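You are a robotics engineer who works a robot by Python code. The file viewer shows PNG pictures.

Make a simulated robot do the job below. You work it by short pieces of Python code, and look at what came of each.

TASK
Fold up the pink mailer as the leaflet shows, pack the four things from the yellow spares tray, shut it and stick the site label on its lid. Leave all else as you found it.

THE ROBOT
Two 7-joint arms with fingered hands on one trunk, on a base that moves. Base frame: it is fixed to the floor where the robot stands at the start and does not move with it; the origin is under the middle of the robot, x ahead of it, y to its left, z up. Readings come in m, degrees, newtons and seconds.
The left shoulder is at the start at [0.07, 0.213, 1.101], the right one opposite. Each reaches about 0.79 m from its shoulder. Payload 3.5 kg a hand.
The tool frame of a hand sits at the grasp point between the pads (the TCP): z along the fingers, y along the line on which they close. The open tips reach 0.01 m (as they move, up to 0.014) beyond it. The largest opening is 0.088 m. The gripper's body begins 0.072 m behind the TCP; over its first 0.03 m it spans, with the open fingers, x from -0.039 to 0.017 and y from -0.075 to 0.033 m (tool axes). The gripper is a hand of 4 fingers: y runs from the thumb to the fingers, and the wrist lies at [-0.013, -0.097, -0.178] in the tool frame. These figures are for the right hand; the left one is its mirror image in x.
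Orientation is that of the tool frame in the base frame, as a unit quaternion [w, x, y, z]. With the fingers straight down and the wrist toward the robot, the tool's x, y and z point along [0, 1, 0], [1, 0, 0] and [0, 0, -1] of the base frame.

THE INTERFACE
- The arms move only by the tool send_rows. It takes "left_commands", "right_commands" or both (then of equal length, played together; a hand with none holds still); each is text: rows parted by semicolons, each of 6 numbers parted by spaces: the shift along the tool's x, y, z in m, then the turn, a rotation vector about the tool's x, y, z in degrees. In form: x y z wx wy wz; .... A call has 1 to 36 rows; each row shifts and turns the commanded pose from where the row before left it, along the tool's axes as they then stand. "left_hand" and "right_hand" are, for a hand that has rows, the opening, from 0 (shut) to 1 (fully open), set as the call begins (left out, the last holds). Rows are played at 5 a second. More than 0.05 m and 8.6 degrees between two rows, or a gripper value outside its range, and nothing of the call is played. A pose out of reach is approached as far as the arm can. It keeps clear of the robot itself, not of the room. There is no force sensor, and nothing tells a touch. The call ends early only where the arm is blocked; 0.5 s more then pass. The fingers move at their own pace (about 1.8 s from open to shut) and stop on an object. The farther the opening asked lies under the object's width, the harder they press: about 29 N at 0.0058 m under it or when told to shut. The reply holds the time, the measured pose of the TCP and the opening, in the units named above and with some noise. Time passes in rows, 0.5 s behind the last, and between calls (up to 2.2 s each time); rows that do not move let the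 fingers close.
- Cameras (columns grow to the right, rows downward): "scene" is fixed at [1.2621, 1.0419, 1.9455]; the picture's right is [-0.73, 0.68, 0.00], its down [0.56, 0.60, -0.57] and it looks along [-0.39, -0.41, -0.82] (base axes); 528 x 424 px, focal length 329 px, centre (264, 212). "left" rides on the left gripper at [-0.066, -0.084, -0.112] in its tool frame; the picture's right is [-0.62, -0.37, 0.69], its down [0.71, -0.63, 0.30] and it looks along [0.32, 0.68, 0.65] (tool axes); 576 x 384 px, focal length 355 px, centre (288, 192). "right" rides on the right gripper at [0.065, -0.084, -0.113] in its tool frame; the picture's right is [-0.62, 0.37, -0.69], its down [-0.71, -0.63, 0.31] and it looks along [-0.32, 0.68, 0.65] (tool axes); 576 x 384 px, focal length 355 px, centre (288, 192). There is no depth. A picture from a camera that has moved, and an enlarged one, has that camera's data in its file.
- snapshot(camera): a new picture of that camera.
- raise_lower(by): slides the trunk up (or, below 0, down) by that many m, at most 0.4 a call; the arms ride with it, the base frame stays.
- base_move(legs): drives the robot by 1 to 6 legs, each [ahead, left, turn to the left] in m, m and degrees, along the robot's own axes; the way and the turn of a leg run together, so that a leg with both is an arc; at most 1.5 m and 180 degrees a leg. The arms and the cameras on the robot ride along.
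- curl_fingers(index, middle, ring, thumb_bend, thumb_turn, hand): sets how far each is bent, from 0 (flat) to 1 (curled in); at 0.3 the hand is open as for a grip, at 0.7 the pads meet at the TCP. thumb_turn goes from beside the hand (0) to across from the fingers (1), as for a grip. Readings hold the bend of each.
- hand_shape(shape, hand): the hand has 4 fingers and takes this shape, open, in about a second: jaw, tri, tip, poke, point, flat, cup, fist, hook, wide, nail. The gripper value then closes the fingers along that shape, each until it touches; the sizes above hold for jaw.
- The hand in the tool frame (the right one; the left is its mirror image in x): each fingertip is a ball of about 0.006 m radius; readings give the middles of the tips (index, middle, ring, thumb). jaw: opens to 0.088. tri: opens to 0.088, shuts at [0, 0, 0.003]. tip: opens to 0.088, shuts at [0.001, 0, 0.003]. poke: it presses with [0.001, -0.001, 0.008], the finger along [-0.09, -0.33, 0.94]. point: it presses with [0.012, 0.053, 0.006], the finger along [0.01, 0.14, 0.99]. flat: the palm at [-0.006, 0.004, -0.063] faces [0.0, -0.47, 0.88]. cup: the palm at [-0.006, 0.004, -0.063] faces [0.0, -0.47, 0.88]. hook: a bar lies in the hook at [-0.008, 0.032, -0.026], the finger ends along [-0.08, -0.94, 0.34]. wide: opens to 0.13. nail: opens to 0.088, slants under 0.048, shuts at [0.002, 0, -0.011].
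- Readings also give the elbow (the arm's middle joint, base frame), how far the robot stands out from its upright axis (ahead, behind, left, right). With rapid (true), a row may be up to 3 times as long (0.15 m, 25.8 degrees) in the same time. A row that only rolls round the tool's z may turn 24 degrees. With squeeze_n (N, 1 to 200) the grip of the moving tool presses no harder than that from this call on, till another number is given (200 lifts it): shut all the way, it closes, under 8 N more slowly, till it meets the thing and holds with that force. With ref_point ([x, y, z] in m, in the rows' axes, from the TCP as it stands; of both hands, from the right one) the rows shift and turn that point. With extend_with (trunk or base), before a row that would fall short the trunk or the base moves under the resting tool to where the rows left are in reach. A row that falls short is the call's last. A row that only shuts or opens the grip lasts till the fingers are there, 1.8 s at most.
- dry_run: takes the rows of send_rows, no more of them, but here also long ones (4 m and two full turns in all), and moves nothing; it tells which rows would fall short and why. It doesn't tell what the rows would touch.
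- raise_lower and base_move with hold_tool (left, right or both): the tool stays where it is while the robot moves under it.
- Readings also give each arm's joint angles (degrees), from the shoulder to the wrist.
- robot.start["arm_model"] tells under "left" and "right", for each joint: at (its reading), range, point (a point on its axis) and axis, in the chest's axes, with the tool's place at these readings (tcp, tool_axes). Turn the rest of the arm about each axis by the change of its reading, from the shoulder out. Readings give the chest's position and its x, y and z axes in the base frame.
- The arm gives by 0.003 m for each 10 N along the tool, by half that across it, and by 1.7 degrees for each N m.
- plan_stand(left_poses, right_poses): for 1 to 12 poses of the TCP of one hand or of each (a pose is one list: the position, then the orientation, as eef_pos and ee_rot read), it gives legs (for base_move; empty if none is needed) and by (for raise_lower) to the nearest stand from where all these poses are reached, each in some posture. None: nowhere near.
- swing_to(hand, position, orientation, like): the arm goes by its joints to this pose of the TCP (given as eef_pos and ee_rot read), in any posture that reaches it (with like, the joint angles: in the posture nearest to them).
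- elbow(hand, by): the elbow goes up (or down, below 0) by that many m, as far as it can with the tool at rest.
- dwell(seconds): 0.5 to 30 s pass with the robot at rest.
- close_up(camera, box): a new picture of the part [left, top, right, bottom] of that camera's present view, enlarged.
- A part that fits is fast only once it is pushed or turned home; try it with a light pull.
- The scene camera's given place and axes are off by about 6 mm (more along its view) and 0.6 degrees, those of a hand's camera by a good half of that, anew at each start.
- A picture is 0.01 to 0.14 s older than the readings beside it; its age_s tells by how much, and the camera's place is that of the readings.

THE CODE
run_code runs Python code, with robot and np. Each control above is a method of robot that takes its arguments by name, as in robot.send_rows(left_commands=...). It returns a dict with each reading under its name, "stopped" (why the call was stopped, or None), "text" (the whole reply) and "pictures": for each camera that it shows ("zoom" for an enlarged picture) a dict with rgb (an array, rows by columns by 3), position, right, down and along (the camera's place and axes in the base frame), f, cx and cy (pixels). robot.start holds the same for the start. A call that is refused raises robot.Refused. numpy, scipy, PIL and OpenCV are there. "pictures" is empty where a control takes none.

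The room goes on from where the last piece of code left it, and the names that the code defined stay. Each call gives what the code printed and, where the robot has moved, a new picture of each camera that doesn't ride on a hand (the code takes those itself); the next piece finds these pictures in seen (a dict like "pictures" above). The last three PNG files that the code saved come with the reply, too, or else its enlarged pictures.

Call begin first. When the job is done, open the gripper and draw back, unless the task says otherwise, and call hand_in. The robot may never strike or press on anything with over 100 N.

Request:
begin()

```text
The code runs in /workdir/runs/start0.
time_s: 0.0
left_eef_pos: [0.3408, 0.5762, 1.0941]
left_ee_rot: [-0.001, 0.707, 0.707, -0.002]
left_opening: 0.0875
left_shape: jaw
left_bend: [0.3, 0.3, 0.3, 0.3, 0.97]
left_fingertips: [[-0.0053, 0.0489, 0.0018], [0.0085, 0.0496, 0.0024], [0.0223, 0.0499, -0.0004], [-0.001, -0.0503, 0.0012]]
left_joint angles: [159.0, 23.3, -83.5, 83.3, -73.4, -31.2, -19.6]
left_elbow: [0.1663, 0.3529, 1.3408]
right_eef_pos: [0.4667, -0.3112, 1.11]
right_ee_rot: [0.001, 0.707, 0.707, -0.001]
right_opening: 0.0874
right_shape: jaw
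right_bend: [0.3, 0.3, 0.3, 0.3, 0.97]
right_fingertips: [[0.0044, 0.0488, 0.0017], [-0.0088, 0.0502, 0.0032], [-0.0232, 0.0491, -0.0008], [0.0003, -0.0506, 0.0013]]
right_joint angles: [169.8, -9.9, -38.7, 112.7, -37.4, -25.1, -5.0]
right_elbow: [0.147, -0.179, 1.388]
trunk travel left (down, up): [-0.665, 0.175]
robot x, y, heading: [-0.0008, 0.001, 0.1]
stands out: [0.531, 0.265, 0.635, 0.363]
chest position: [0.0021, 0.0017, 1.1015]
chest axes: [[1.0, 0.0, -0.002], [0.0, 1.0, -0.0011], [0.002, 0.0011, 1.0]]
at 0 s; pictures: scene
```

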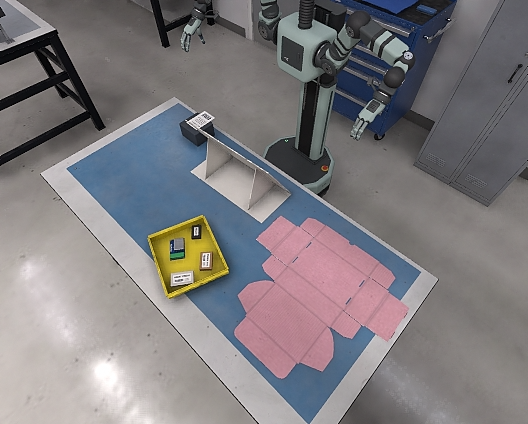

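```python
from PIL import Image
import json
print(robot.start.keys())
print(json.dumps(robot.start['arm_model'],default=str)[:3000])
def save(p,name):
    Image.fromarray(np.asarray(p['rgb']).astype(np.uint8)).save(name)
r=robot.close_up(camera='scene',box=[220,200,420,390]); save(r['pictures']['zoom'],'a.png')
print({k:v for k,v in r['pictures']['zoom'].items() if k!='rgb'}, r['pictures']['zoom']['rgb'].shape)
r=robot.close_up(camera='scene',box=[160,95,300,230]); save(r['pictures']['zoom'],'b.png')
r=robot.close_up(camera='scene',box=[135,205,245,305]); save(r['pictures']['zoom'],'c.png')
```

```text
dict_keys(['stopped', 'text', 'time_s', 'left_eef_pos', 'left_ee_rot', 'left_opening', 'left_shape', 'left_bend', 'left_fingertips', 'left_joint angles', 'left_elbow', 'right_eef_pos', 'right_ee_rot', 'right_opening', 'right_shape', 'right_bend', 'right_fingertips', 'right_joint angles', 'right_elbow', 'trunk travel left (down, up)', 'robot x, y, heading', 'stands out', 'chest position', 'chest axes', 'pictures', 'arm_model'])
{"left": {"at": [159.03, 23.29, -83.53, 83.32, -73.35, -31.23, -19.58], "range": [[-66.0, 170.0], [-23.0, 147.0], [-147.0, 147.0], [2.0, 144.0], [-84.0, 84.0], [-115.0, 115.0], [-172.0, 172.0]], "point": [[0.0678, 0.1442, 0.0005], [0.0678, 0.2117, 0.0005], [0.0968, 0.2466, 0.0766], [0.1633, 0.3545, 0.2422], [0.1736, 0.5739, 0.201], [0.2391, 0.5865, 0.173], [0.2724, 0.5865, 0.1292]], "axis": [[0.0, -1.0, -0.0011], [-0.9345, -0.0004, 0.356], [-0.327, -0.3944, -0.8588], [-0.9444, 0.1031, 0.3122], [0.3288, 0.2855, 0.9002], [0.267, -0.9424, 0.2014], [-0.6042, -0.0009, 0.7968]], "slides": [false, false, false, false, false, false, false], "tcp": [0.3365, 0.5741, -0.0045], "tool_axes": [[0.0, 1.0, 0.0012], [1.0, 0.0, 0.003], [0.003, 0.0012, -1.0]]}, "right":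 {"at": [169.79, -9.92, -38.67, 112.71, -37.41, -25.05, -4.97], "range": [[-66.0, 170.0], [-23.0, 147.0], [-147.0, 147.0], [2.0, 144.0], [-84.0, 84.0], [-115.0, 115.0], [-172.0, 172.0]], "point": [[0.0678, -0.1466, 0.0001], [0.0678, -0.2141, 0.0001], [0.0831, -0.1989, 0.0859], [0.1416, -0.1814, 0.2854], [0.3012, -0.3241, 0.2215], [0.3651, -0.3267, 0.1877], [0.3983, -0.3267, 0.1439]], "axis": [[0.0, -1.0, -0.0011], [0.9845, 0.0002, -0.1754], [0.1727, 0.1713, 0.97], [0.5916, 0.7693, -0.2412], [-0.4634, 0.0796, -0.8826], [-0.0691, -0.9962, -0.0536], [0.6042, 0.001, -0.7969]], "slides": [false, false, false, false, false, false, false], "tcp": [0.4625, -0.3139, 0.0102], "tool_axes": [[0.0, 1.0, 0.0012], [1.0, 0.0, 0.003], [0.003, 0.0012, -1.0]]}}
{'position': array([1.2621, 1.0419, 1.9455]), 'right': array([-0.7296,  0.6839,  0.    ]), 'down': array([ 0.5636,  0.6013, -0.5663]), 'along': array([-0.3873, -0.4132, -0.8242]), 'f': 734.4, 'cx': 139.0, 'cy': 26.8, 'age_s': 0.103} (424, 528, 3)
at 0 s; pictures: a.png, b.png, c.png
```

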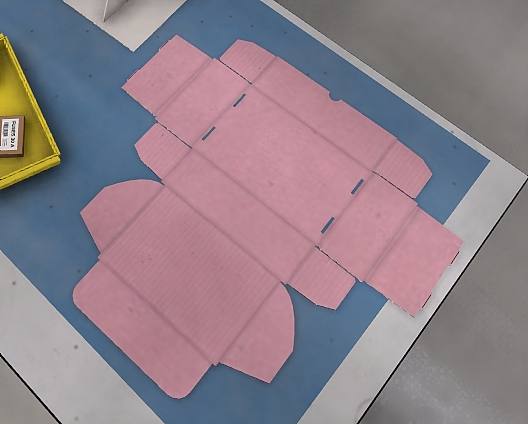

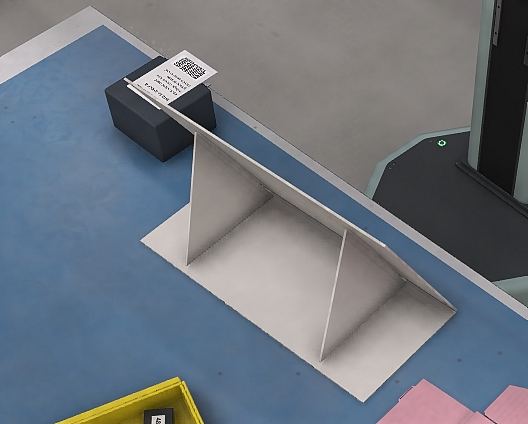

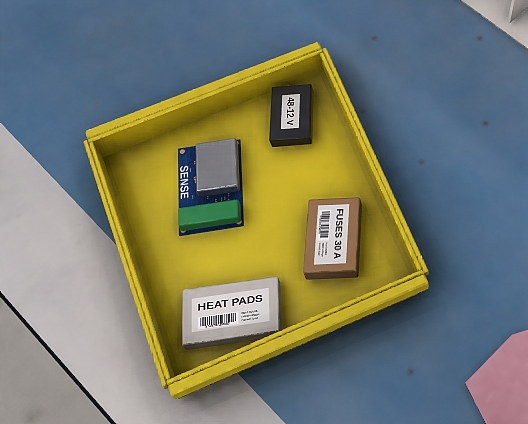

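```python
r=robot.snapshot(camera='left'); save(r['pictures']['left'],'a.png'); print({k:v for k,v in r['pictures']['left'].items() if k!='rgb'})
r=robot.snapshot(camera='right'); save(r['pictures']['right'],'b.png'); print({k:v for k,v in r['pictures']['right'].items() if k!='rgb'})
print(r.keys())
print(r['text'])
```

```text
{'position': array([0.257 , 0.5106, 1.2068]), 'right': array([-0.3696, -0.62  , -0.6921]), 'down': array([-0.6291,  0.7151, -0.3046]), 'along': array([ 0.6837,  0.3229, -0.6544]), 'f': 354.8, 'cx': 288.0, 'cy': 192.0, 'age_s': 0.096}
{'position': array([ 0.3833, -0.246 ,  1.2225]), 'right': array([ 0.3699, -0.6178,  0.6939]), 'down': array([-0.629 , -0.7162, -0.3024]), 'along': array([ 0.6838, -0.3246, -0.6535]), 'f': 354.8, 'cx': 288.0, 'cy': 192.0, 'age_s': 0.085}
dict_keys(['stopped', 'text', 'taken', 'pictures'])
taken
at 0 s; pictures: a.png, b.png
```

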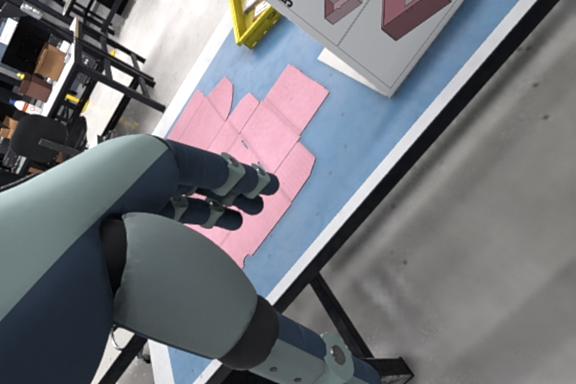

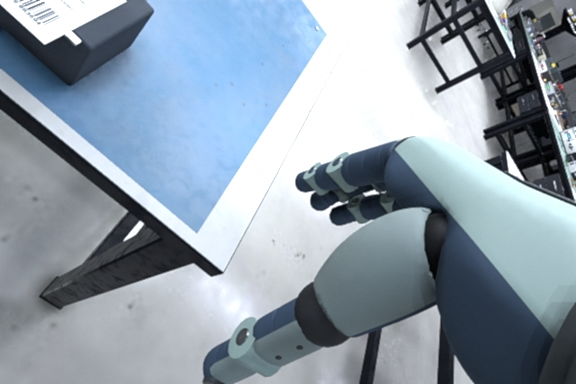

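```python
lib = r'''
import numpy as np, cv2
from PIL import Image, ImageDraw
from scipy.spatial.transform import Rotation as Rot, Slerp
np.set_printoptions(precision=4, suppress=True, linewidth=160)
A=lambda *a: np.array(a[0] if len(a)==1 else a,float)
def unit(v):
    v=np.asarray(v,float); return v/np.linalg.norm(v)
def save(p,name):
    Image.fromarray(np.asarray(p['rgb']).astype(np.uint8)).save(name)
def q2R(q): return Rot.from_quat([q[1],q[2],q[3],q[0]]).as_matrix()
def R2q(R):
    x,y,z,w=Rot.from_matrix(R).as_quat(); return [float(w),float(x),float(y),float(z)]
def ray(p,uv):
    d=A(p['along'])+A(p['right'])*(uv[0]-p['cx'])/p['f']+A(p['down'])*(uv[1]-p['cy'])/p['f']
    return A(p['position']),unit(d)
def onz(p,uv,z):
    o,d=ray(p,uv); return o+d*(z-o[2])/d[2]
def onplane(p,uv,pt,n):
    o,d=ray(p,uv); return o+d*np.dot(A(pt)-o,n)/np.dot(d,n)
def proj(p,X):
    v=np.asarray(X,float)-A(p['position']); z=v@A(p['along'])
    return np.stack([p['cx']+p['f']*(v@A(p['right']))/z,p['cy']+p['f']*(v@A(p['down']))/z],-1)
def tri(*obs):
    M=np.zeros((3,3));b=np.zeros(3)
    for p,uv in obs:
        o,d=ray(p,uv);P=np.eye(3)-np.outer(d,d);M+=P;b+=P@o
    X=np.linalg.solve(M,b)
    return X,[round(float(np.linalg.norm(np.cross(X-ray(p,uv)[0],ray(p,uv)[1]))),4) for p,uv in obs]
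def RX(a): return Rot.from_euler('x',a,degrees=True).as_matrix()
def RY(a): return Rot.from_euler('y',a,degrees=True).as_matrix()
def RZ(a): return Rot.from_euler('z',a,degrees=True).as_matrix()
def RV(ax,a): return Rot.from_rotvec(unit(ax)*np.radians(a)).as_matrix()
R0=A([[0,1,0],[1,0,0],[0,0,-1]])
def Rzy(z,y):
    z=unit(z); y=A(y); y=unit(y-z*(y@z)); return np.stack([np.cross(y,z),y,z],1)
'''
open('lib.py','w').write(lib); exec(lib)
S0=robot.start['pictures']['scene']
L0=robot.snapshot(camera='left')['pictures']['left']; Rr0=robot.snapshot(camera='right')['pictures']['right']
print(tri((S0,(176,97)),(Rr0,(219,273))))
print(tri((S0,(256,237.5)),(L0,(289,65))))
print(tri((S0,(281,216)),(L0,(329,92))))
print(tri((S0,(262,222)),(L0,(388,97))))
print(tri((S0,(291,194)),(L0,(388,97))))
```

```text
(array([ 0.5793, -0.3961,  0.8433]), [0.0139, 0.0139])
(array([0.8504, 0.5552, 0.8481]), [0.0021, 0.0021])
(array([0.7093, 0.5443, 0.8451]), [0.0066, 0.0066])
(array([0.7308, 0.4742, 0.7263]), [0.01, 0.01])
(array([0.6019, 0.4963, 0.8492]), [0.0062, 0.0062])
at 0 s; pictures: none, as the robot has not moved
```

```python
lib2=r'''
def topview(p,z,xr,yr,res=0.001,grid=0.05,name=None,pts=None):
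    # up = +x, left = +y
    xs=np.arange(xr[1],xr[0],-res); ys=np.arange(yr[1],yr[0],-res)
    Y,X=np.meshgrid(ys,xs); P=np.stack([X,Y,np.full_like(X,z)],-1)
    uv=proj(p,P).astype(np.float32)
    im=cv2.remap(np.asarray(p['rgb']).astype(np.uint8),uv[...,0]-0.5,uv[...,1]-0.5,cv2.INTER_CUBIC)
    im=Image.fromarray(im); d=ImageDraw.Draw(im,'RGBA')
    if grid:
        for x in np.arange(np.ceil(xr[0]/grid)*grid,xr[1],grid):
            v=(xr[1]-x)/res; d.line([0,v,im.size[0],v],fill=(0,0,0,60)); d.text((2,v-11),'%.2f'%x,fill=(255,255,0,255))
        for y in np.arange(np.ceil(yr[0]/grid)*grid,yr[1],grid):
            u=(yr[1]-y)/res; d.line([u,0,u,im.size[1]],fill=(0,0,0,60)); d.text((u+2,2),'%.2f'%y,fill=(255,255,0,255))
    if pts is not None:
        for q in pts:
            u=(yr[1]-q[1])/res; v=(xr[1]-q[0])/res; d.ellipse([u-3,v-3,u+3,v+3],outline=(255,0,0,255))
    if name: im.save(name)
    return im
def zoom(cam,box,name=None):
    p=robot.close_up(camera=cam,box=[int(b) for b in box])['pictures']['zoom']
    if name: save(p,name)
    return p
def snap(cam,name=None):
    p=robot.snapshot(camera=cam)['pictures'][cam]
    if name: save(p,name)
    return p
'''
open('lib.py','a').write(lib2); exec(lib2)
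topview(S0,0.845,(0.4,1.4),(-0.5,1.4),res=0.0015,grid=0.1,name='a.png')
Z=zoom('scene',[220,200,420,390])
topview(Z,0.847,(0.5,1.25),(0.48,1.3),res=0.0008,grid=0.05,name='b.png')
```

```text
at 0 s; pictures: a.png, b.png
```

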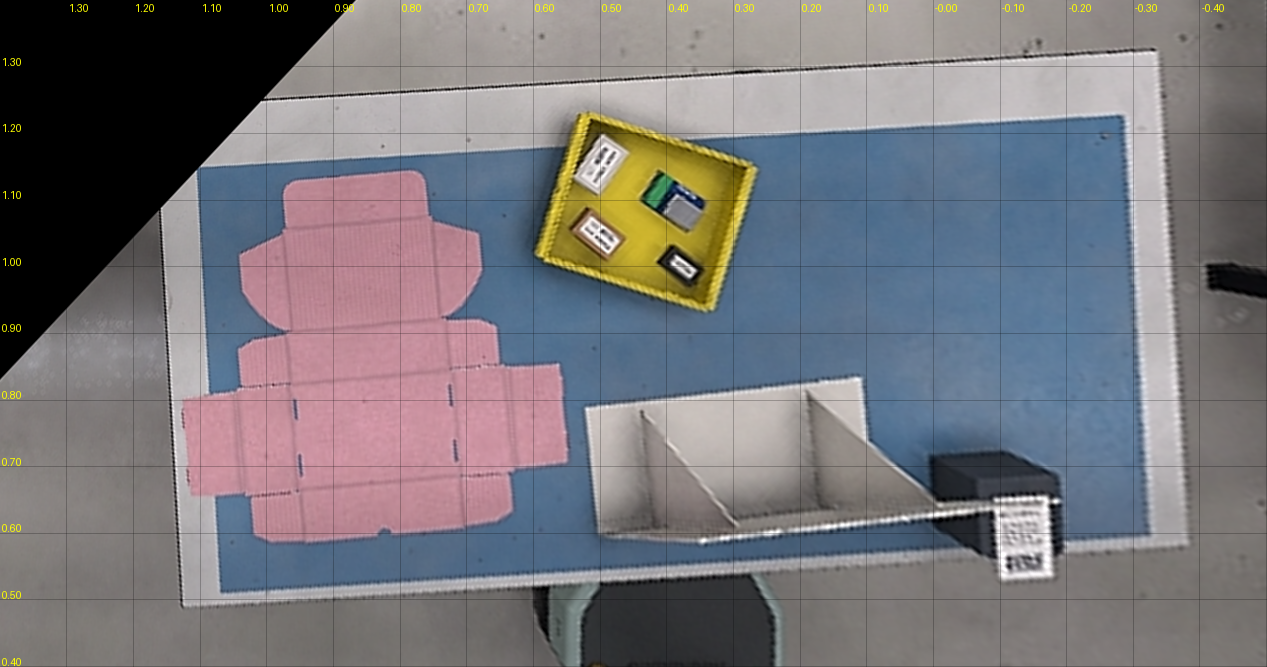

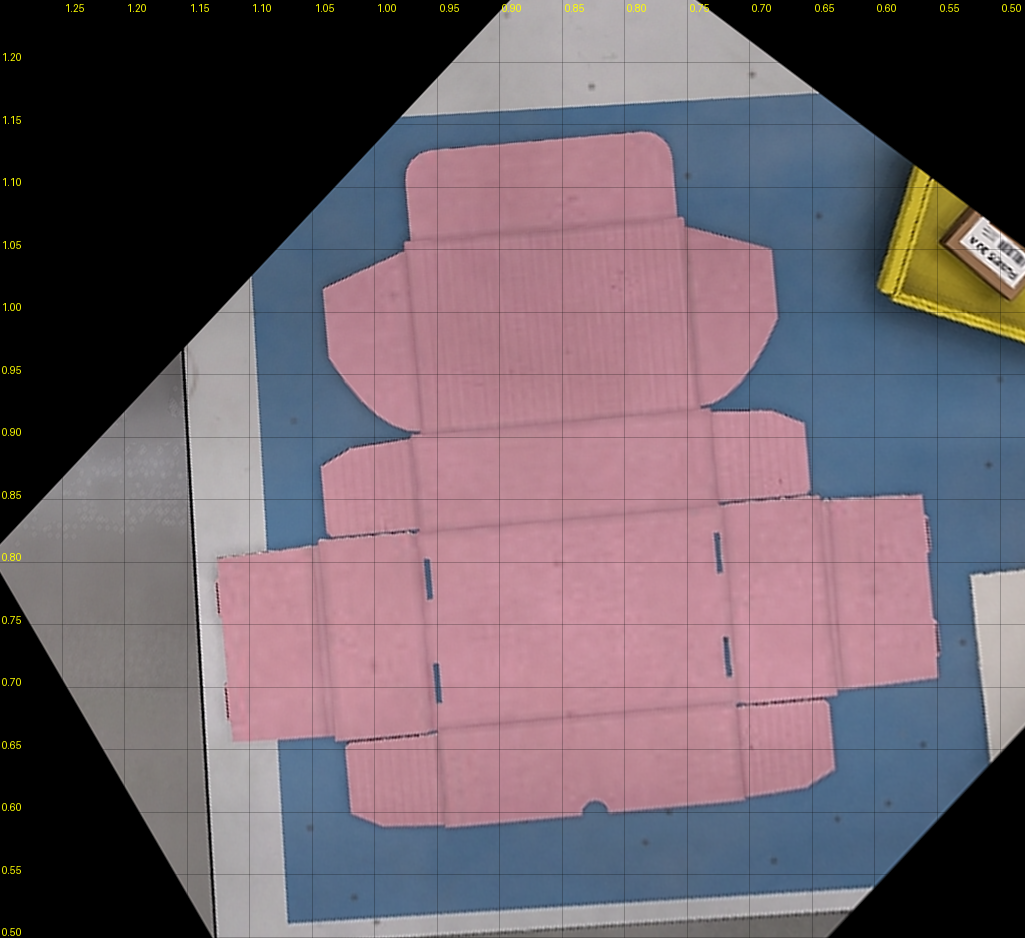

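```python
lib3=r'''
ST={}
CMD={}
def upd(r):
    for k,v in r.items():
        if k not in('pictures','text'): ST[k]=v
    return r
def pose(h): return A(ST[h+'_eef_pos']),q2R(ST[h+'_ee_rot'])
def sync(h=None):
    for k in ([h] if h else ['left','right']): CMD[k]=pose(k)
def rdiff(Ra,Rb): return np.degrees(Rot.from_matrix(Ra.T@Rb).magnitude())
def interp(a,b,n):
    rv=Rot.from_matrix(a[1].T@b[1]).as_rotvec()
    return [(a[0]+(b[0]-a[0])*i/n, a[1]@Rot.from_rotvec(rv*i/n).as_matrix()) for i in range(1,n+1)]
def nsteps(a,b,v,w): return max(1,int(np.ceil(np.linalg.norm(b[0]-a[0])/v-1e-6)),int(np.ceil(rdiff(a[1],b[1])/w-1e-6)))
def rows_of(start,ps):
    out=[];c=start
    for p in ps:
        d=c[1].T@(p[0]-c[0]); w=np.degrees(Rot.from_matrix(c[1].T@p[1]).as_rotvec())
        out.append('%.5f %.5f %.5f %.3f %.3f %.3f'%(*d,*w)); c=p
    return ';'.join(out)
def fill(start,wps):
    out=[];c=start
    for w in wps:
        if w is None: w=c
        p=c[0] if w[0] is None else A(w[0]); R=c[1] if w[1] is None else w[1]
        c=(p,R); out.append(c)
    return out
def plan(left=None,right=None,v=0.03,w=7):
    W={h:fill(CMD[h],x) for h,x in (('left',left),('right',right)) if x is not None}
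    n=max(len(x) for x in W.values())
    for h in W: W[h]=W[h]+[W[h][-1]]*(n-len(W[h]))
    P={h:[] for h in W}; c={h:CMD[h] for h in W}
    for i in range(n):
        k=max(nsteps(c[h],W[h][i],v,w) for h in W)
        for h in W: P[h]+=interp(c[h],W[h][i],k); c[h]=W[h][i]
    return P
def err(h):
    p,R=pose(h); return p-CMD[h][0], np.degrees(Rot.from_matrix(R@CMD[h][1].T).as_rotvec())
def report(hs=('left','right')):
    for h in hs:
        e=err(h); print(h,'pos',pose(h)[0],'err mm',np.round(e[0]*1000,1),'rot',np.round(e[1],1),'open',ST[h+'_opening'],'J',np.round(ST[h+'_joint angles']).astype(int).tolist())
class Stop(Exception): pass
def go(left=None,right=None,v=0.03,w=7,lh=None,rh=None,quiet=False,strict=True,**kw):
    P=plan(left,right,v,w); n=len(next(iter(P.values())))
    for i in range(0,n,36):
        a=dict(kw)
        for h in P: a[h+'_commands']=rows_of(CMD[h],P[h][i:i+36])
        if i==0:
            if lh is not None: a['left_hand']=lh
            if rh is not None: a['right_hand']=rh
        r=upd(robot.send_rows(**a)); ST['last']=r
        for h in P: CMD[h]=P[h][i:i+36][-1]
        if r['stopped']:
            print('STOPPED',r['stopped']); report(list(P)); 
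            for h in P: sync(h)
            if strict: raise Stop(r['stopped'])
            return r
    if not quiet: report(list(P))
    return r
def mv(h,p=None,R=None,g=None,**kw):
    a={h:[(p,R)]}
    if g is not None: a[h[0]+'h']=g
    return go(**a,**kw)
def path(h,wps,g=None,**kw):
    a={h:wps}
    if g is not None: a[h[0]+'h']=g
    return go(**a,**kw)
def dry(left=None,right=None):
    a={}
    for h,x in (('left',left),('right',right)):
        if x is not None: a[h+'_commands']=rows_of(CMD[h],fill(CMD[h],x))
    r=robot.dry_run(**a); print(r['text']); return r
def swing(h,p,R,like=None):
    a=dict(hand=h,position=[float(x) for x in p],orientation=R2q(R))
    if like is not None: a['like']=[float(x) for x in like]
    r=upd(robot.swing_to(**a)); CMD[h]=(A(p),R)
    if r['stopped']: print('STOPPED',r['stopped']); sync(h)
    report([h]); return r
CAM={'left':(A(-0.066,-0.084,-0.112),A(-0.62,-0.37,0.69),A(0.71,-0.63,0.30),A(0.32,0.68,0.65)),
     'right':(A(0.065,-0.084,-0.113),A(-0.62,0.37,-0.69),A(-0.71,-0.63,0.31),A(-0.32,0.68,0.65))}
'''
open('lib.py','a').write(lib3); exec(lib3)
upd(robot.start); sync()
R=RZ(-50)@R0
R=RV([0.42,0.9,0],-10)@R
print(R@CAM['left'][3])
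dry(left=[(A(0.38,0.42,1.15),R)])
```

```text
[ 0.7742 -0.3581 -0.5096]
left hand would fall short: row 1 (row 1: joint 1, 5 at its end (1 is at the shoulder); short by 0.027 m and 8.0 degrees; another posture of the arm reaches the last pose; with extend_with the robot looks for a place from which the rows are in reach)
left fingertips at the last pose, as now bent (base frame): [[0.406, 0.378, 1.156], [0.418, 0.387, 1.157], [0.428, 0.396, 1.161], [0.347, 0.457, 1.142]]
at 0 s; pictures: scene
```

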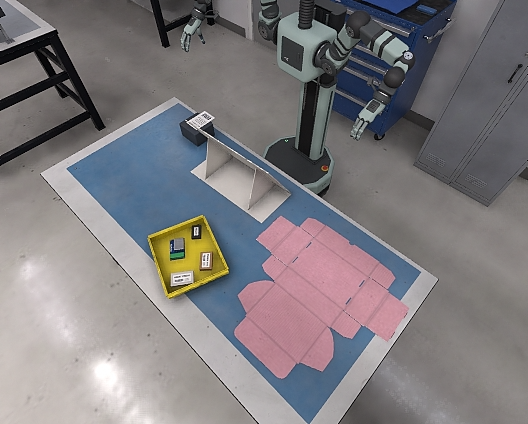

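```python
R=RZ(-42)@R0
R=RV([0.3,0.95,0],-10)@R
swing('left',A(0.40,0.36,1.12),R)
p=snap('left','a.png')
```

```text
left pos [0.3994 0.3612 1.1191] err mm [-0.6  1.2 -0.9] rot [0.  0.2 0.1] open 0.0875 J [169, 8, -59, 107, -73, -36, -44]
at 2 s; pictures: scene, a.png
```

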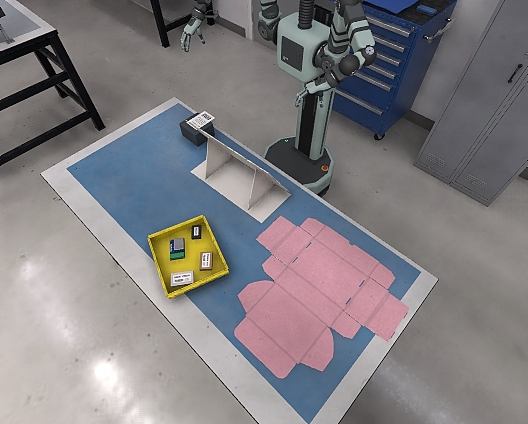

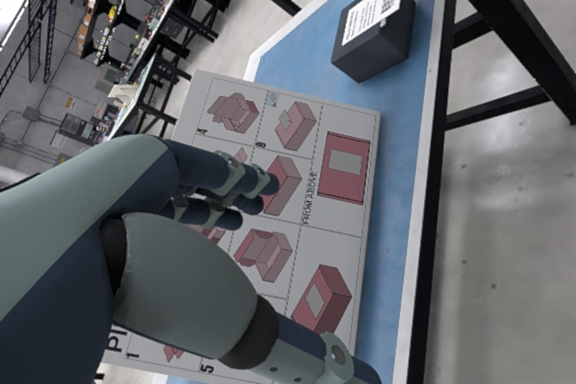

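```python
R=RZ(-22)@RY(-22)@R0
dry(left=[(A(0.42,0.42,1.14),R)])
mv('left',A(0.42,0.42,1.14),R)
p=snap('left','a.png')
```

```text
every row is in reach
left fingertips at the last pose, as now bent (base frame): [[0.461, 0.398, 1.156], [0.467, 0.411, 1.156], [0.472, 0.424, 1.159], [0.377, 0.437, 1.12]]
left pos [0.4197 0.4196 1.139 ] err mm [-0.3 -0.4 -1. ] rot [0.  0.2 0.2] open 0.0875 J [170, 14, -66, 104, -73, -23, -34]
at 3 s; pictures: scene, a.png
```

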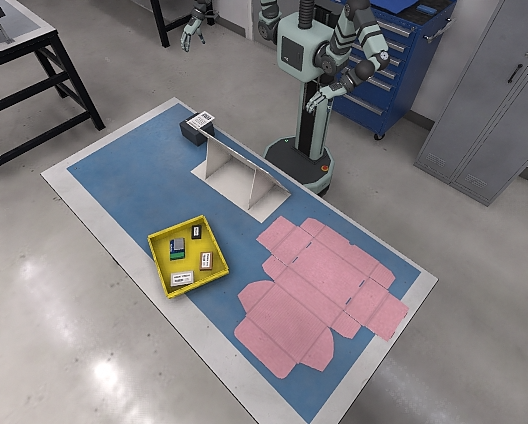

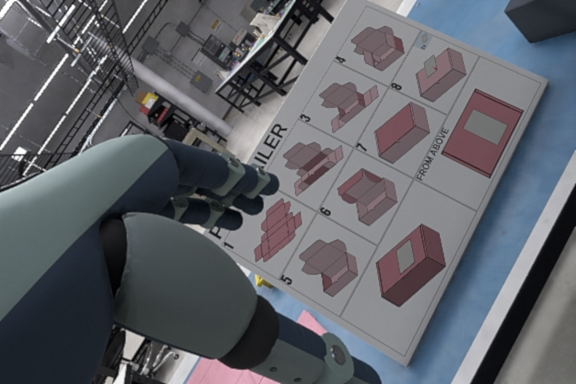

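```python
lib4=r'''
def mosaic(cam,box,k=3):
    # k-times enlarged picture of the box, as a pseudo picture
    base=snap(cam); H,W=base['rgb'].shape[:2]
    tw,th=W//k,H//k
    x0,y0,x1,y1=box
    big=cv2.resize(np.asarray(base['rgb']).astype(np.uint8),(W*k,H*k),interpolation=cv2.INTER_CUBIC)
    for yy in range(y0,y1,th):
        for xx in range(x0,x1,tw):
            a=min(xx,W-tw); b=min(yy,H-th)
            z=zoom(cam,[a,b,a+tw,b+th]); s=z['f']/base['f']
            M=np.array([[k/s,0,k*base['cx']-z['cx']*k/s],[0,k/s,k*base['cy']-z['cy']*k/s]])
            im=cv2.warpAffine(np.asarray(z['rgb']).astype(np.uint8),M,(W*k,H*k)); m=cv2.warpAffine(np.full(z['rgb'].shape[:2],255,np.uint8),M,(W*k,H*k))
            big[m==255]=im[m==255]
    q=dict(base); q.update(rgb=big,f=base['f']*k,cx=base['cx']*k,cy=base['cy']*k); return q
'''
open('lib.py','a').write(lib4); exec(lib4)
M=mosaic('left',[190,0,560,384],4)
src=np.float32([[367,0],[548,78],[407,366],[196,238]])*4
Hm=cv2.getPerspectiveTransform(src,np.float32([[1500,20],[1500,1150],[20,1150],[20,20]]))
im=cv2.warpPerspective(M['rgb'],Hm,(1520,1170),flags=cv2.INTER_CUBIC)
im=np.clip(im.astype(float)*1.5,0,255).astype(np.uint8)
Image.fromarray(im).save('a.png'); LEAF=im
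```

```text
at 3 s; pictures: a.png
```

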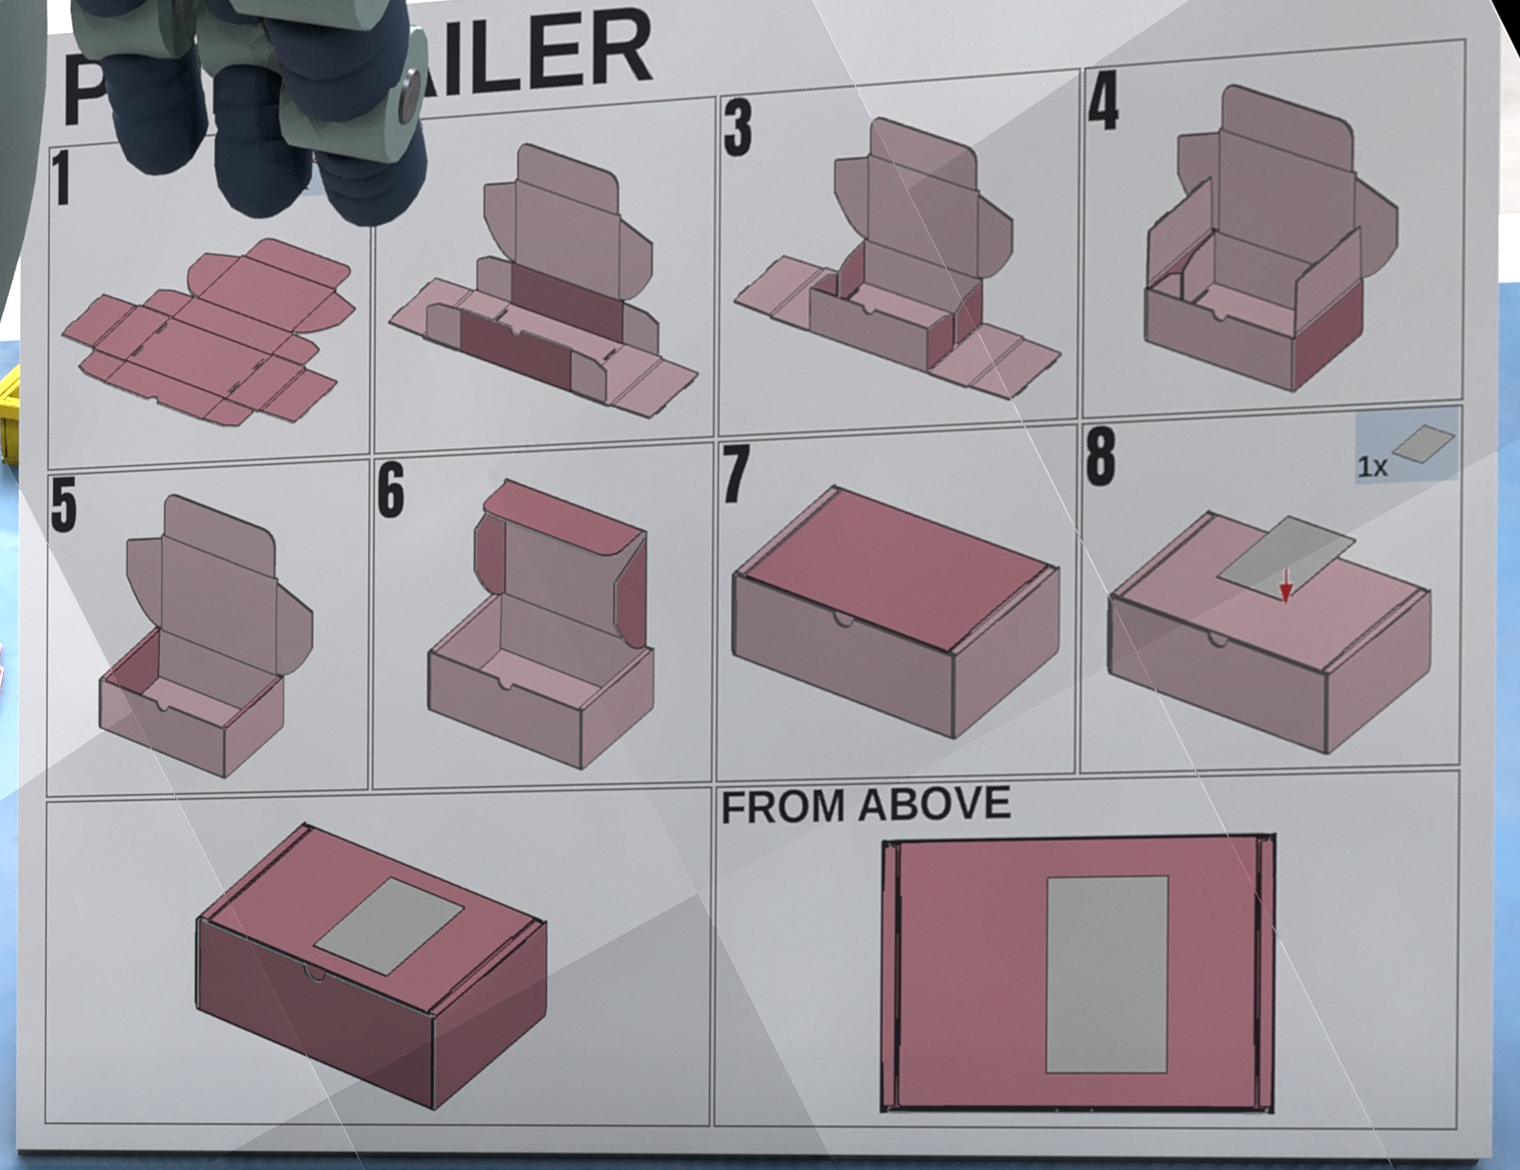

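```python
lib5=r'''
from scipy.optimize import least_squares
AM=robot.start['arm_model']
def _rod(ax,a):
    K=np.array([[0,-ax[2],ax[1]],[ax[2],0,-ax[0]],[-ax[1],ax[0],0]]); return np.eye(3)+np.sin(a)*K+(1-np.cos(a))*K@K
MOD={}
for h in ('left','right'):
    m=AM[h]; U,_,Vt=np.linalg.svd(A(m['tool_axes']).T)
    MOD[h]=dict(at=A(m['at']),rng=A(m['range']),pt=A(m['point']),ax=A([unit(a) for a in m['axis']]),tcp=A(m['tcp']),R=U@Vt)
def fk(h,q,full=False):
    m=MOD[h]; R=np.eye(3); t=np.zeros(3); pts=[]; axs=[]
    for i in range(7):
        pts.append(R@m['pt'][i]+t); axs.append(R@m['ax'][i])
        Ri=_rod(m['ax'][i],np.radians(q[i]-m['at'][i])); t=R@(m['pt'][i]-Ri@m['pt'][i])+t; R=R@Ri
    if full: return R@m['tcp']+t,R@m['R'],A(pts),A(axs)
    return R@m['tcp']+t,R@m['R']
def chest(): return A(ST['chest position']),A(ST['chest axes']).T
def ik(h,p,R,q0,ch=None,it=60,margin=2):
    c,C=ch or chest(); p=C.T@(A(p)-c); R=C.T@R; m=MOD[h]; q=A(q0).copy(); lo=m['rng'][:,0]+margin; hi=m['rng'][:,1]-margin
    q=np.clip(q,lo,hi)
    for k in range(it):
        tp,tR,pts,axs=fk(h,q,True)
        e=np.r_[p-tp,0.2*Rot.from_matrix(R@tR.T).as_rotvec()]
        if np.linalg.norm(e)<3e-4: break
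        J=np.vstack([np.cross(axs,tp-pts).T,0.2*axs.T])
        for _ in range(3):
            dq=J.T@np.linalg.solve(J@J.T+1e-4*np.eye(6),e)
            bl=((q<=lo)&(dq<0))|((q>=hi)&(dq>0))
            if not bl.any(): break
            J[:,bl]=0
        s=min(1,0.35/max(1e-9,abs(dq).max())); q=np.clip(q+np.degrees(dq*s),lo,hi)
    return q,np.linalg.norm(e)
def iks(h,p,R,n=30,ch=None,seed=0):
    rg=np.random.default_rng(seed); m=MOD[h]; out=[]; c,C=ch or chest()
    for i in range(n):
        q,e=ik(h,p,R,rg.uniform(m['rng'][:,0]*0.7,m['rng'][:,1]*0.8),ch)
        if e<1e-3:
            mg=np.minimum(q-m['rng'][:,0],m['rng'][:,1]-q).min(); pts=fk(h,q,True)[2]
            out.append((mg,q,C@pts[3]+c))
    out.sort(key=lambda x:-x[0]); return out
def showik(h,p,R,n=30,ch=None,k=5):
    o=iks(h,p,R,n,ch); print(h,len(o),'solutions')
    for mg,q,el in o[:k]: print('  m%.0f'%mg,np.round(q).astype(int).tolist(),'elbow',np.round(el,2))
    return o
'''
open('lib.py','a').write(lib5); exec(lib5)
c,C=chest(); tp,tR=fk('left',ST['left_joint angles']); print(C@tp+c,pose('left')[0],rdiff(C@tR,pose('left')[1]))
zoom('scene',[290,40,390,125],'a.png')
zoom('scene',[255,110,355,205],'b.png')
print(onz(L0,(405,378),0),onplane(L0,(315,275),(0.55,0.8,0),A(1,0.06,0)))
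print(onz(Rr0,(45,297),0))
```

```text
[0.4168 0.4189 1.1411] [0.4197 0.4196 1.139 ] 0.2506893895960355
[0.5256 1.0818 0.    ] [0.5519 0.7676 0.7553]
[ 0.6285 -0.3598  0.    ]
at 3 s; pictures: a.png, b.png
```

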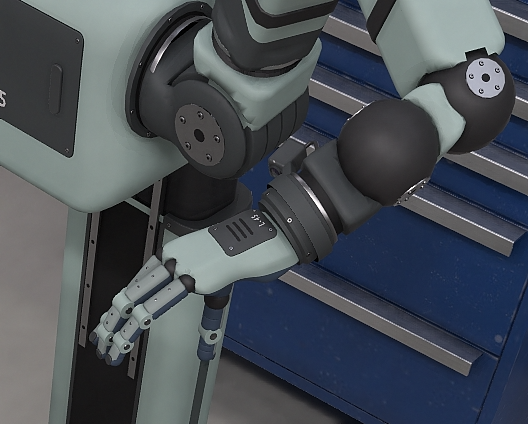

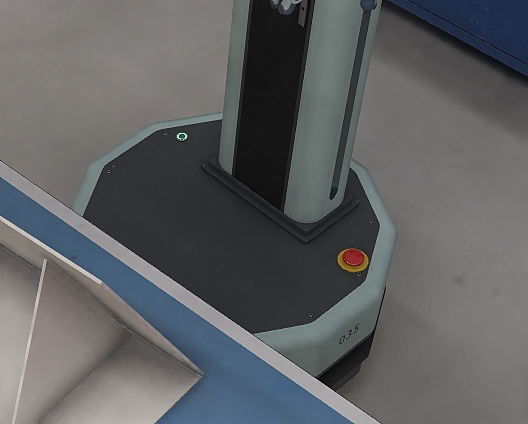

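```python
for uv in [(378,139),(420,166),(490,206),(330,112)]: print(onz(S0,uv,0))
r=upd(robot.base_move(legs=[[0.06,0.35,0],[0.0,0.42,5.1]])); sync(); print(r['text'])
```

```text
[-0.8685  0.1795  0.    ]
[-0.858  0.59  -0.   ]
[-0.8859  1.1506  0.    ]
[-0.8408 -0.3267  0.    ]
time_s: 8.4
left_eef_pos: [0.4314, 1.2311, 1.1413]
left_ee_rot: [0.152, 0.791, 0.581, 0.114]
left_opening: 0.0875
left_shape: jaw
left_bend: [0.3, 0.3, 0.3, 0.3, 0.97]
left_fingertips: [[-0.0053, 0.0489, 0.0018], [0.0085, 0.0496, 0.0024], [0.0223, 0.0499, -0.0004], [-0.001, -0.0503, 0.0012]]
left_joint angles: [170.4, 14.2, -65.4, 104.4, -72.9, -22.7, -34.3]
left_elbow: [0.1517, 1.1008, 1.3732]
right_eef_pos: [0.5345, 0.5055, 1.1092]
right_ee_rot: [-0.001, 0.679, 0.735, -0.001]
right_opening: 0.0874
right_shape: jaw
right_bend: [0.3, 0.3, 0.3, 0.3, 0.97]
right_fingertips: [[0.0044, 0.0488, 0.0017], [-0.0088, 0.0502, 0.0032], [-0.0232, 0.0491, -0.0008], [0.0003, -0.0506, 0.0013]]
right_joint angles: [169.7, -9.9, -38.7, 112.6, -37.4, -25.1, -5.0]
right_elbow: [0.205, 0.6131, 1.3843]
trunk travel left (down, up): [-0.665, 0.175]
robot x, y, heading: [0.0464, 0.7827, 4.6]
stands out: [0.531, 0.265, 0.552, 0.365]
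chest position: [0.0483, 0.7818, 1.1007]
chest axes: [[0.997, 0.078, -0.002], [-0.078, 0.997, 0.001], [0.0021, -0.0008, 1.0]]
at 8 s; pictures: scene
```

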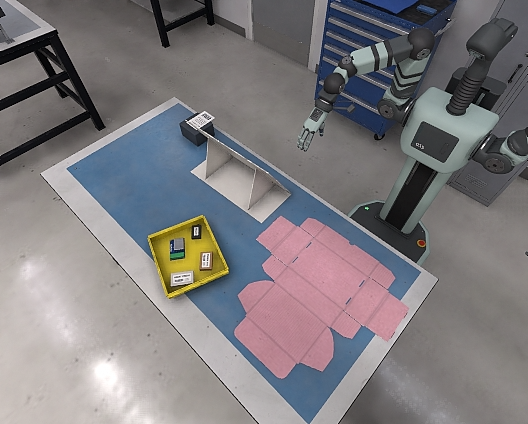

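```python
import time
t=time.time()
for zc in (1.10,1.26):
  ch=(A(0.2,0.79,zc),RZ(5))
  print('== chest z',zc)
  for yaw in (0,-45,-90):
    for pit in (0,-30):
        print('yaw',yaw,'pitch',pit,end=' ')
        showik('left',A(0.74,0.95,0.87),RZ(5+yaw)@RY(pit)@R0,n=12,ch=ch,k=2)
print(time.time()-t)
```

```text
== chest z 1.1
yaw 0 pitch 0 left 8 solutions
  m23 [108, 27, 67, 101, 61, 22, -18] elbow [0.5  1.14 1.18]
  m21 [106, 28, 69, 101, 63, 23, -19] elbow [0.5  1.14 1.17]
yaw 0 pitch -30 left 10 solutions
  m27 [107, 25, 53, 117, 51, 66, -6] elbow [0.51 1.14 1.17]
  m26 [87, 39, 77, 118, 41, 72, -41] elbow [0.48 1.19 1.08]
yaw -45 pitch 0 left 7 solutions
  m47 [114, 35, 53, 97, 29, -5, -69] elbow [0.48 1.18 1.19]
  m40 [100, 40, 75, 95, 44, 0, -78] elbow [0.47 1.2  1.14]
yaw -45 pitch -30 left 7 solutions
  m36 [111, 45, 34, 108, -20, 9, -83] elbow [0.44 1.22 1.16]
  m36 [61, 57, 106, 108, 18, 9, -104] elbow [0.39 1.25 1.02]
yaw -90 pitch 0 left 7 solutions
  m51 [107, 28, 55, 73, 33, -44, -115] elbow [0.5  1.15 1.17]
  m37 [118, 14, 15, 75, -25, -45, -77] elbow [0.51 1.1  1.21]
yaw -90 pitch -30 left 6 solutions
  m58 [91, 40, 64, 69, 5, -57, -110] elbow [0.48 1.2  1.09]
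  m46 [85, 40, 81, 67, 29, -56, -126] elbow [0.48 1.2  1.07]
== chest z 1.26
yaw 0 pitch 0 left 9 solutions
  m45 [90, 22, 56, 89, 39, 34, -28] elbow [0.52 1.12 1.24]
  m42 [85, 25, 64, 89, 42, 37, -33] elbow [0.51 1.13 1.22]
yaw 0 pitch -30 left 9 solutions
  m47 [74, 27, 46, 96, -37, 67, -85] elbow [0.49 1.15 1.16]
  m45 [82, 22, 36, 97, -24, 70, -64] elbow [0.51 1.13 1.2 ]
yaw -45 pitch 0 left 7 solutions
  m58 [81, 35, 68, 83, 25, 5, -89] elbow [0.49 1.17 1.21]
  m52 [74, 36, 80, 82, 32, 8, -96] elbow [0.48 1.18 1.19]
yaw -45 pitch -30 left 9 solutions
  m58 [63, 45, 70, 86, -17, 0, -107] elbow [0.43 1.21 1.15]
  m58 [58, 46, 78, 86, -12, -1, -111] elbow [0.42 1.22 1.14]
yaw -90 pitch 0 left 8 solutions
  m44 [86, 21, 51, 58, 20, -41, -120] elbow [0.52 1.12 1.23]
  m37 [92, 14, 21, 58, -19, -41, -89] elbow [0.53 1.09 1.25]
yaw -90 pitch -30 left 8 solutions
  m35 [67, 24, 68, 37, 0, -67, -120] elbow [0.49 1.13 1.14]
  m34 [67, 24, 65, 36, -8, -67, -113] elbow [0.49 1.13 1.14]
1.7010154724121094
at 8 s; pictures: none, as the robot has not moved
```

```python
upd(robot.raise_lower(by=0.15)); sync()
RL=RZ(5-45)@R0; RR=RZ(5+45)@R0
o=showik('left',A(0.52,1.02,1.12),RL); 
o2=showik('right',A(0.55,0.64,1.12),RR)
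swing('left',A(0.52,1.02,1.12),RL,like=o[0][1])
swing('right',A(0.55,0.64,1.12),RR,like=o2[0][1])
print(ST['chest position'],ST['trunk travel left (down, up)'])
```

```text
left 14 solutions
  m29 [141, 52, 42, 113, 37, -16, -69] elbow [0.22 1.23 1.39]
  m25 [117, 60, 78, 111, 59, -10, -76] elbow [0.24 1.25 1.32]
  m20 [149, -3, -26, 112, -49, -13, -39] elbow [0.27 1.01 1.49]
  m20 [150, 44, 25, 114, 22, -18, -64] elbow [0.22 1.2  1.43]
  m19 [107, 60, 92, 110, 65, -8, -78] elbow [0.25 1.25 1.3 ]
right 14 solutions
  m29 [141, 49, 43, 113, 35, -15, -67] elbow [0.3  0.38 1.4 ]
  m29 [141, 49, 43, 114, 35, -15, -67] elbow [0.3  0.38 1.4 ]
  m26 [116, 57, 79, 111, 58, -9, -74] elbow [0.32 0.36 1.33]
  m23 [147, 43, 30, 114, 23, -17, -63] elbow [0.29 0.4  1.43]
  m19 [106, 57, 92, 111, 65, -7, -77] elbow [0.33 0.36 1.3 ]
left pos [0.5197 1.0196 1.121 ] err mm [-0.3 -0.4  1. ] rot [-0.2  0.2  0.1] open 0.0875 J [143, 51, 40, 114, 35, -16, -68]
right pos [0.5498 0.6399 1.1198] err mm [-0.2 -0.1 -0.2] rot [ 0.   0.1 -0.2] open 0.0874 J [142, 48, 40, 114, 32, -15, -66]
[0.0493, 0.7828, 1.25] [-0.815, 0.025]
at 17 s; pictures: scene
```

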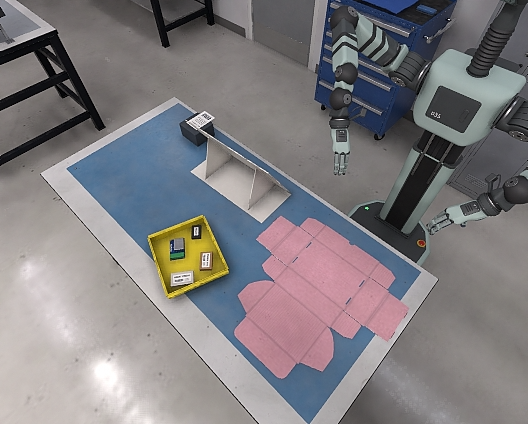

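```python
r=upd(robot.base_move(legs=[[0.13,0.0,0]])); sync(); print(ST['robot x, y, heading'],ST['stands out'],r['stopped']); report()
PL=snap('left','a.png'); PR=snap('right','b.png')
```

```text
[0.1769, 0.794, 4.7] [0.557, 0.265, 0.509, 0.497] None
left pos [0.6535 1.0306 1.1179] err mm [0. 0. 0.] rot [0. 0. 0.] open 0.0875 J [143, 51, 39, 113, 34, -16, -68]
right pos [0.6852 0.6512 1.1188] err mm [0. 0. 0.] rot [0. 0. 0.] open 0.0874 J [142, 48, 40, 114, 32, -15, -66]
at 19 s; pictures: scene, a.png, b.png
```

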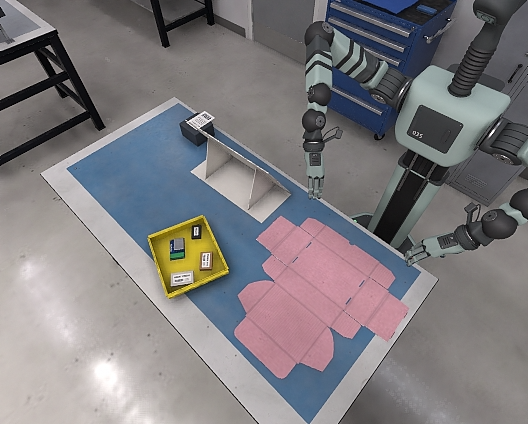

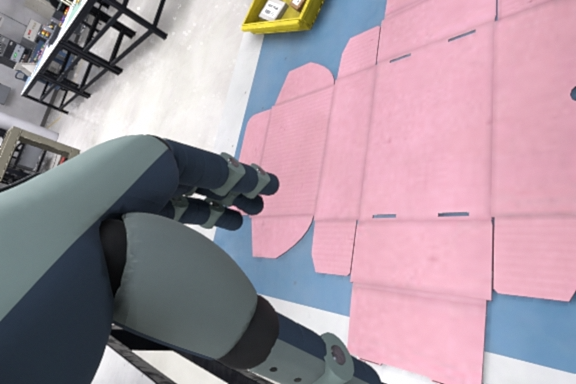

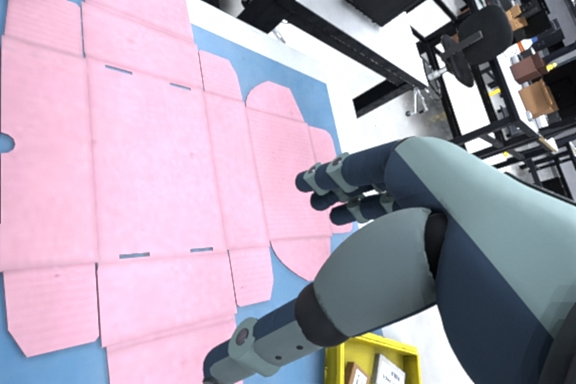

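```python
SL0=[tri((PL,(384,215.5)),(PR,(181,87)))[0],tri((PL,(454,214)),(PR,(119,69)))[0],tri((PL,(400,57)),(PR,(202,249)))[0],tri((PL,(462,36)),(PR,(134,256)))[0]]
print(np.array(SL0))
def findslot(cam,base,X,half=None):
    uv=proj(base,X); H,W=base['rgb'].shape[:2]
    if not(25<uv[0]<W-25 and 20<uv[1]<H-20): return None
    k=5; w,h=W//k,H//k
    a=int(np.clip(uv[0]-w/2,0,W-w)); b=int(np.clip(uv[1]-h/2,0,H-h))
    z=zoom(cam,[a,b,a+w,b+h]); im=cv2.GaussianBlur(np.asarray(z['rgb']).astype(np.float32),(0,0),1.0)
    m=((im[...,2]-im[...,0])>0).astype(np.uint8)
    n,lab,st,cen=cv2.connectedComponentsWithStats(m); e=proj(z,X); best=None
    dist=np.linalg.norm(A(z['position'])-X); exp=z['f']**2*0.03*0.004/dist**2
    for i in range(1,n):
        x,y,ww,hh,ar=st[i]
        if x==0 or y==0 or x+ww>=m.shape[1] or y+hh>=m.shape[0] or ar<0.08*exp or ar>2.5*exp: continue
        d=np.linalg.norm(cen[i]+0.5-e)*dist/z['f']
        if d<0.022 and (best is None or d<best[0]): best=(d,cen[i]+0.5)
    if best is None: return None
    return ({k:v for k,v in z.items() if k!='rgb'},best[1],best[0])
OBS=[]
def collect(cam):
    base=snap(cam); out=[]
    for i,X in enumerate(SL0):
        f=findslot(cam,base,X)
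        if f: OBS.append((cam,i,f[0],f[1])); out.append((i,round(f[2]*1000,1)))
    print(cam,out)
for c in('left','right','scene'): collect(c)
for (dp,yaw,pit,rol) in [((0.05,-0.03,-0.08),-30,0,0),((0.0,-0.02,-0.04),-15,15,-10),((0.10,0.0,-0.03),-70,0,0),((0.06,0.02,-0.1),-60,-15,0),((0.0,0,0.02),-45,10,10)]:
    pl=A(0.6535,1.03,1.118)+A(dp); Rl=RZ(5+yaw)@RY(pit)@RX(rol)@R0
    pr=A(0.685,0.67,1.118)+A(dp)*A(1,-1,1); Rr=RZ(5-yaw)@RY(pit)@RX(-rol)@R0
    go(left=[(pl,Rl)],right=[(pr,Rr)],quiet=True); robot.dwell(seconds=0.5)
    collect('left'); collect('right')
save(snap('left'),'a.png')
```

```text
[[0.796  0.9468 0.8401]
 [0.7103 0.9386 0.8409]
 [0.8156 0.7139 0.8464]
 [0.7333 0.7046 0.8426]]
left [(0, np.float64(2.9)), (1, np.float64(3.0)), (2, np.float64(3.0)), (3, np.float64(2.7))]
right [(0, np.float64(0.4)), (1, np.float64(2.7)), (2, np.float64(0.9)), (3, np.float64(2.0))]
scene [(0, np.float64(16.4)), (1, np.float64(15.9)), (2, np.float64(14.1)), (3, np.float64(16.8))]
left [(0, np.float64(5.7)), (1, np.float64(7.7))]
right [(0, np.float64(3.6)), (2, np.float64(4.0)), (3, np.float64(3.2))]
left [(0, np.float64(3.8)), (1, np.float64(3.7))]
right [(0, np.float64(6.7)), (1, np.float64(7.9)), (2, np.float64(4.7)), (3, np.float64(3.3))]
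left [(0, np.float64(4.4)), (1, np.float64(4.8)), (2, np.float64(2.1)), (3, np.float64(3.6))]
right [(0, np.float64(2.7)), (1, np.float64(2.4)), (2, np.float64(1.2)), (3, np.float64(3.9))]
left [(0, np.float64(2.9)), (1, np.float64(4.0)), (2, np.float64(4.9)), (3, np.float64(6.4))]
right [(0, np.float64(3.0)), (1, np.float64(2.0)), (2, np.float64(0.9)), (3, np.float64(2.3))]
left [(0, np.float64(2.9)), (1, np.float64(3.4))]
right [(0, np.float64(1.0)), (2, np.float64(2.4)), (3, np.float64(1.8))]
at 32 s; pictures: scene, a.png
```

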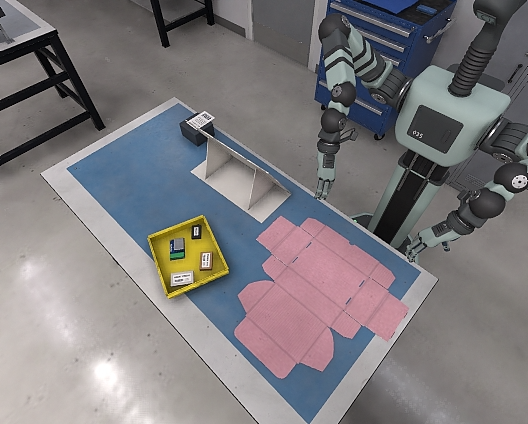

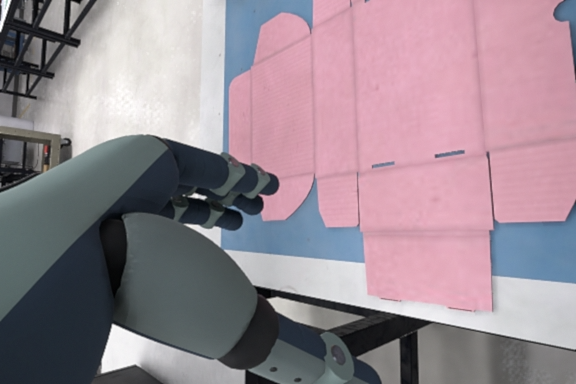

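```python
lib6=r'''
CAL={'left':np.zeros(6),'right':np.zeros(6),'scene':np.zeros(6)}
def corr(p,c):
    C=np.stack([A(p['right']),A(p['down']),A(p['along'])],1); U,_,Vt=np.linalg.svd(C); C=U@Vt
    q=dict(p); q['position']=A(p['position'])+C@c[:3]; C=C@Rot.from_rotvec(c[3:]).as_matrix()
    q['right'],q['down'],q['along']=C.T; return q
def zoom(cam,box,name=None,raw=False):
    p=robot.close_up(camera=cam,box=[int(b) for b in box])['pictures']['zoom']
    if name: save(p,name)
    return p if raw else corr(p,CAL[cam])
def snap(cam,name=None,raw=False):
    p=robot.snapshot(camera=cam)['pictures'][cam]
    if name: save(p,name)
    return p if raw else corr(p,CAL[cam])
'''
open('lib.py','a').write(lib6); exec(lib6)
names=['left','right','scene']
def res(x):
    cal={n:x[6*i:6*i+6] for i,n in enumerate(names)}; P=np.c_[x[18:26].reshape(4,2),np.full(4,x[26])]
    r=[]
    for cam,i,p,uv in OBS:
        q=corr(p,cal[cam]); d=np.linalg.norm(q['position']-P[i]); r+=list((proj(q,P[i])-uv)*d/q['f']/0.0007)
    for n in names:
        s=(0.0035,np.radians(0.35)) if n!='scene' else (0.006,np.radians(0.6))
        r+=list(cal[n][:3]/s[0])+list(cal[n][3:]/s[1])
    return A(r)
x0=np.r_[np.zeros(18),np.array(SL0)[:,:2].ravel(),0.843]
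s=least_squares(res,x0,loss='soft_l1',x_scale=0.001); x=s.x
sd=np.sqrt(np.diag(np.linalg.inv(s.jac.T@s.jac)))
for i,n in enumerate(names): print(n,x[6*i:6*i+3]*1000,np.degrees(x[6*i+3:6*i+6]),sd[6*i:6*i+3]*1000)
print(x[18:26].reshape(4,2),x[26],sd[18:]); print(np.round(res(x)[:-18],1))
```

```text
left [ 1.635  -0.1379  5.113 ] [ 0.2747  0.303  -0.05  ] [2.0104 1.3873 2.1769]
right [-1.8452 -3.783  -6.3642] [-0.2618 -0.1824  0.0056] [1.6748 1.5716 1.7306]
scene [-0.7384 -0.7939  3.412 ] [ 0.1071 -0.5522 -0.4322] [5.6484 5.413  5.4678]
[[0.7883 0.9453]
 [0.705  0.9371]
 [0.8118 0.7134]
 [0.728  0.7049]] 0.8434508454445212 [0.0006 0.0007 0.0005 0.0007 0.0008 0.0008 0.0006 0.0008 0.0009]
[ 0.1 -0.4  0.5 -0.2 -0.1 -0.3  1.  -0.5  0.1  0.9 -0.   0.6 -0.   1.  -0.7  1.2  0.1 -0.3 -0.2  0.1  0.1  0.1 -0.1  0.1 -2.1 -0.4 -2.5 -0.3 -1.2 -0.8 -0.6
 -1.4 -0.7 -1.   0.3  0.8  0.6  1.2  0.5 -0.2  0.  -0.4  0.3 -0.1 -0.2  0.5 -0.4 -0.5 -0.2 -0.3 -0.7 -0.  -0.1 -0.2 -1.1  0.  -1.  -0.3 -0.1 -0.2 -0.5 -0.1
  1.   0.   1.1 -0.1  7.9 -4.  -1.3  2.7  0.7  0.9  0.9  0.6  0.9  0.3  1.2  0.6 -0.4  1.6 -0.2  1.8  0.1 -0.3  0.7 -1.4  0.5 -1.1]
at 32 s; pictures: none, as the robot has not moved
```

```python
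for i,n in enumerate(names): CAL[n]=x[6*i:6*i+6].copy()
print({k:v.tolist() for k,v in CAL.items()})
lib7=r'''
ZT=0.842
BOX=dict(c=A(0.7583,0.8252,ZT),a=5.75)
def B(*p):
    p=A(*p); return BOX['c']+p@RZ(BOX['a']).T
def Bi(P): return (A(P)-BOX['c'])@RZ(BOX['a'])
def BR(R): return RZ(BOX['a'])@R
def boxview(p,z,xr,yr,res=0.0006,grid=0.02,name=None,pts=None):
    q=dict(p); q['position']=Bi(p['position'])
    for k in('right','down','along'): q[k]=A(p[k])@RZ(BOX['a'])
    return topview(q,z,xr,yr,res,grid,name,pts)
'''
open('lib.py','a').write(lib7); exec(lib7)
MS=mosaic('scene',[225,205,420,390],5)
boxview(MS,0.003,(-0.2,0.42),(-0.32,0.32),res=0.0005,name='a.png')
```

```text
{'left': [0.00163501811530768, -0.00013785105883814768, 0.0051130201516662805, 0.0047936196022879, 0.005288674747463958, -0.0008726804727853422], 'right': [-0.001845170532341572, -0.0037829946502405, -0.00636422539719957, -0.00456934268108006, -0.0031840166584572466, 9.80367431851979e-05], 'scene': [-0.0007383913759352804, -0.0007938893139950774, 0.0034120295072372245, 0.0018688058343238605, -0.009636990335150681, -0.007543113759468716]}
at 32 s; pictures: a.png
```

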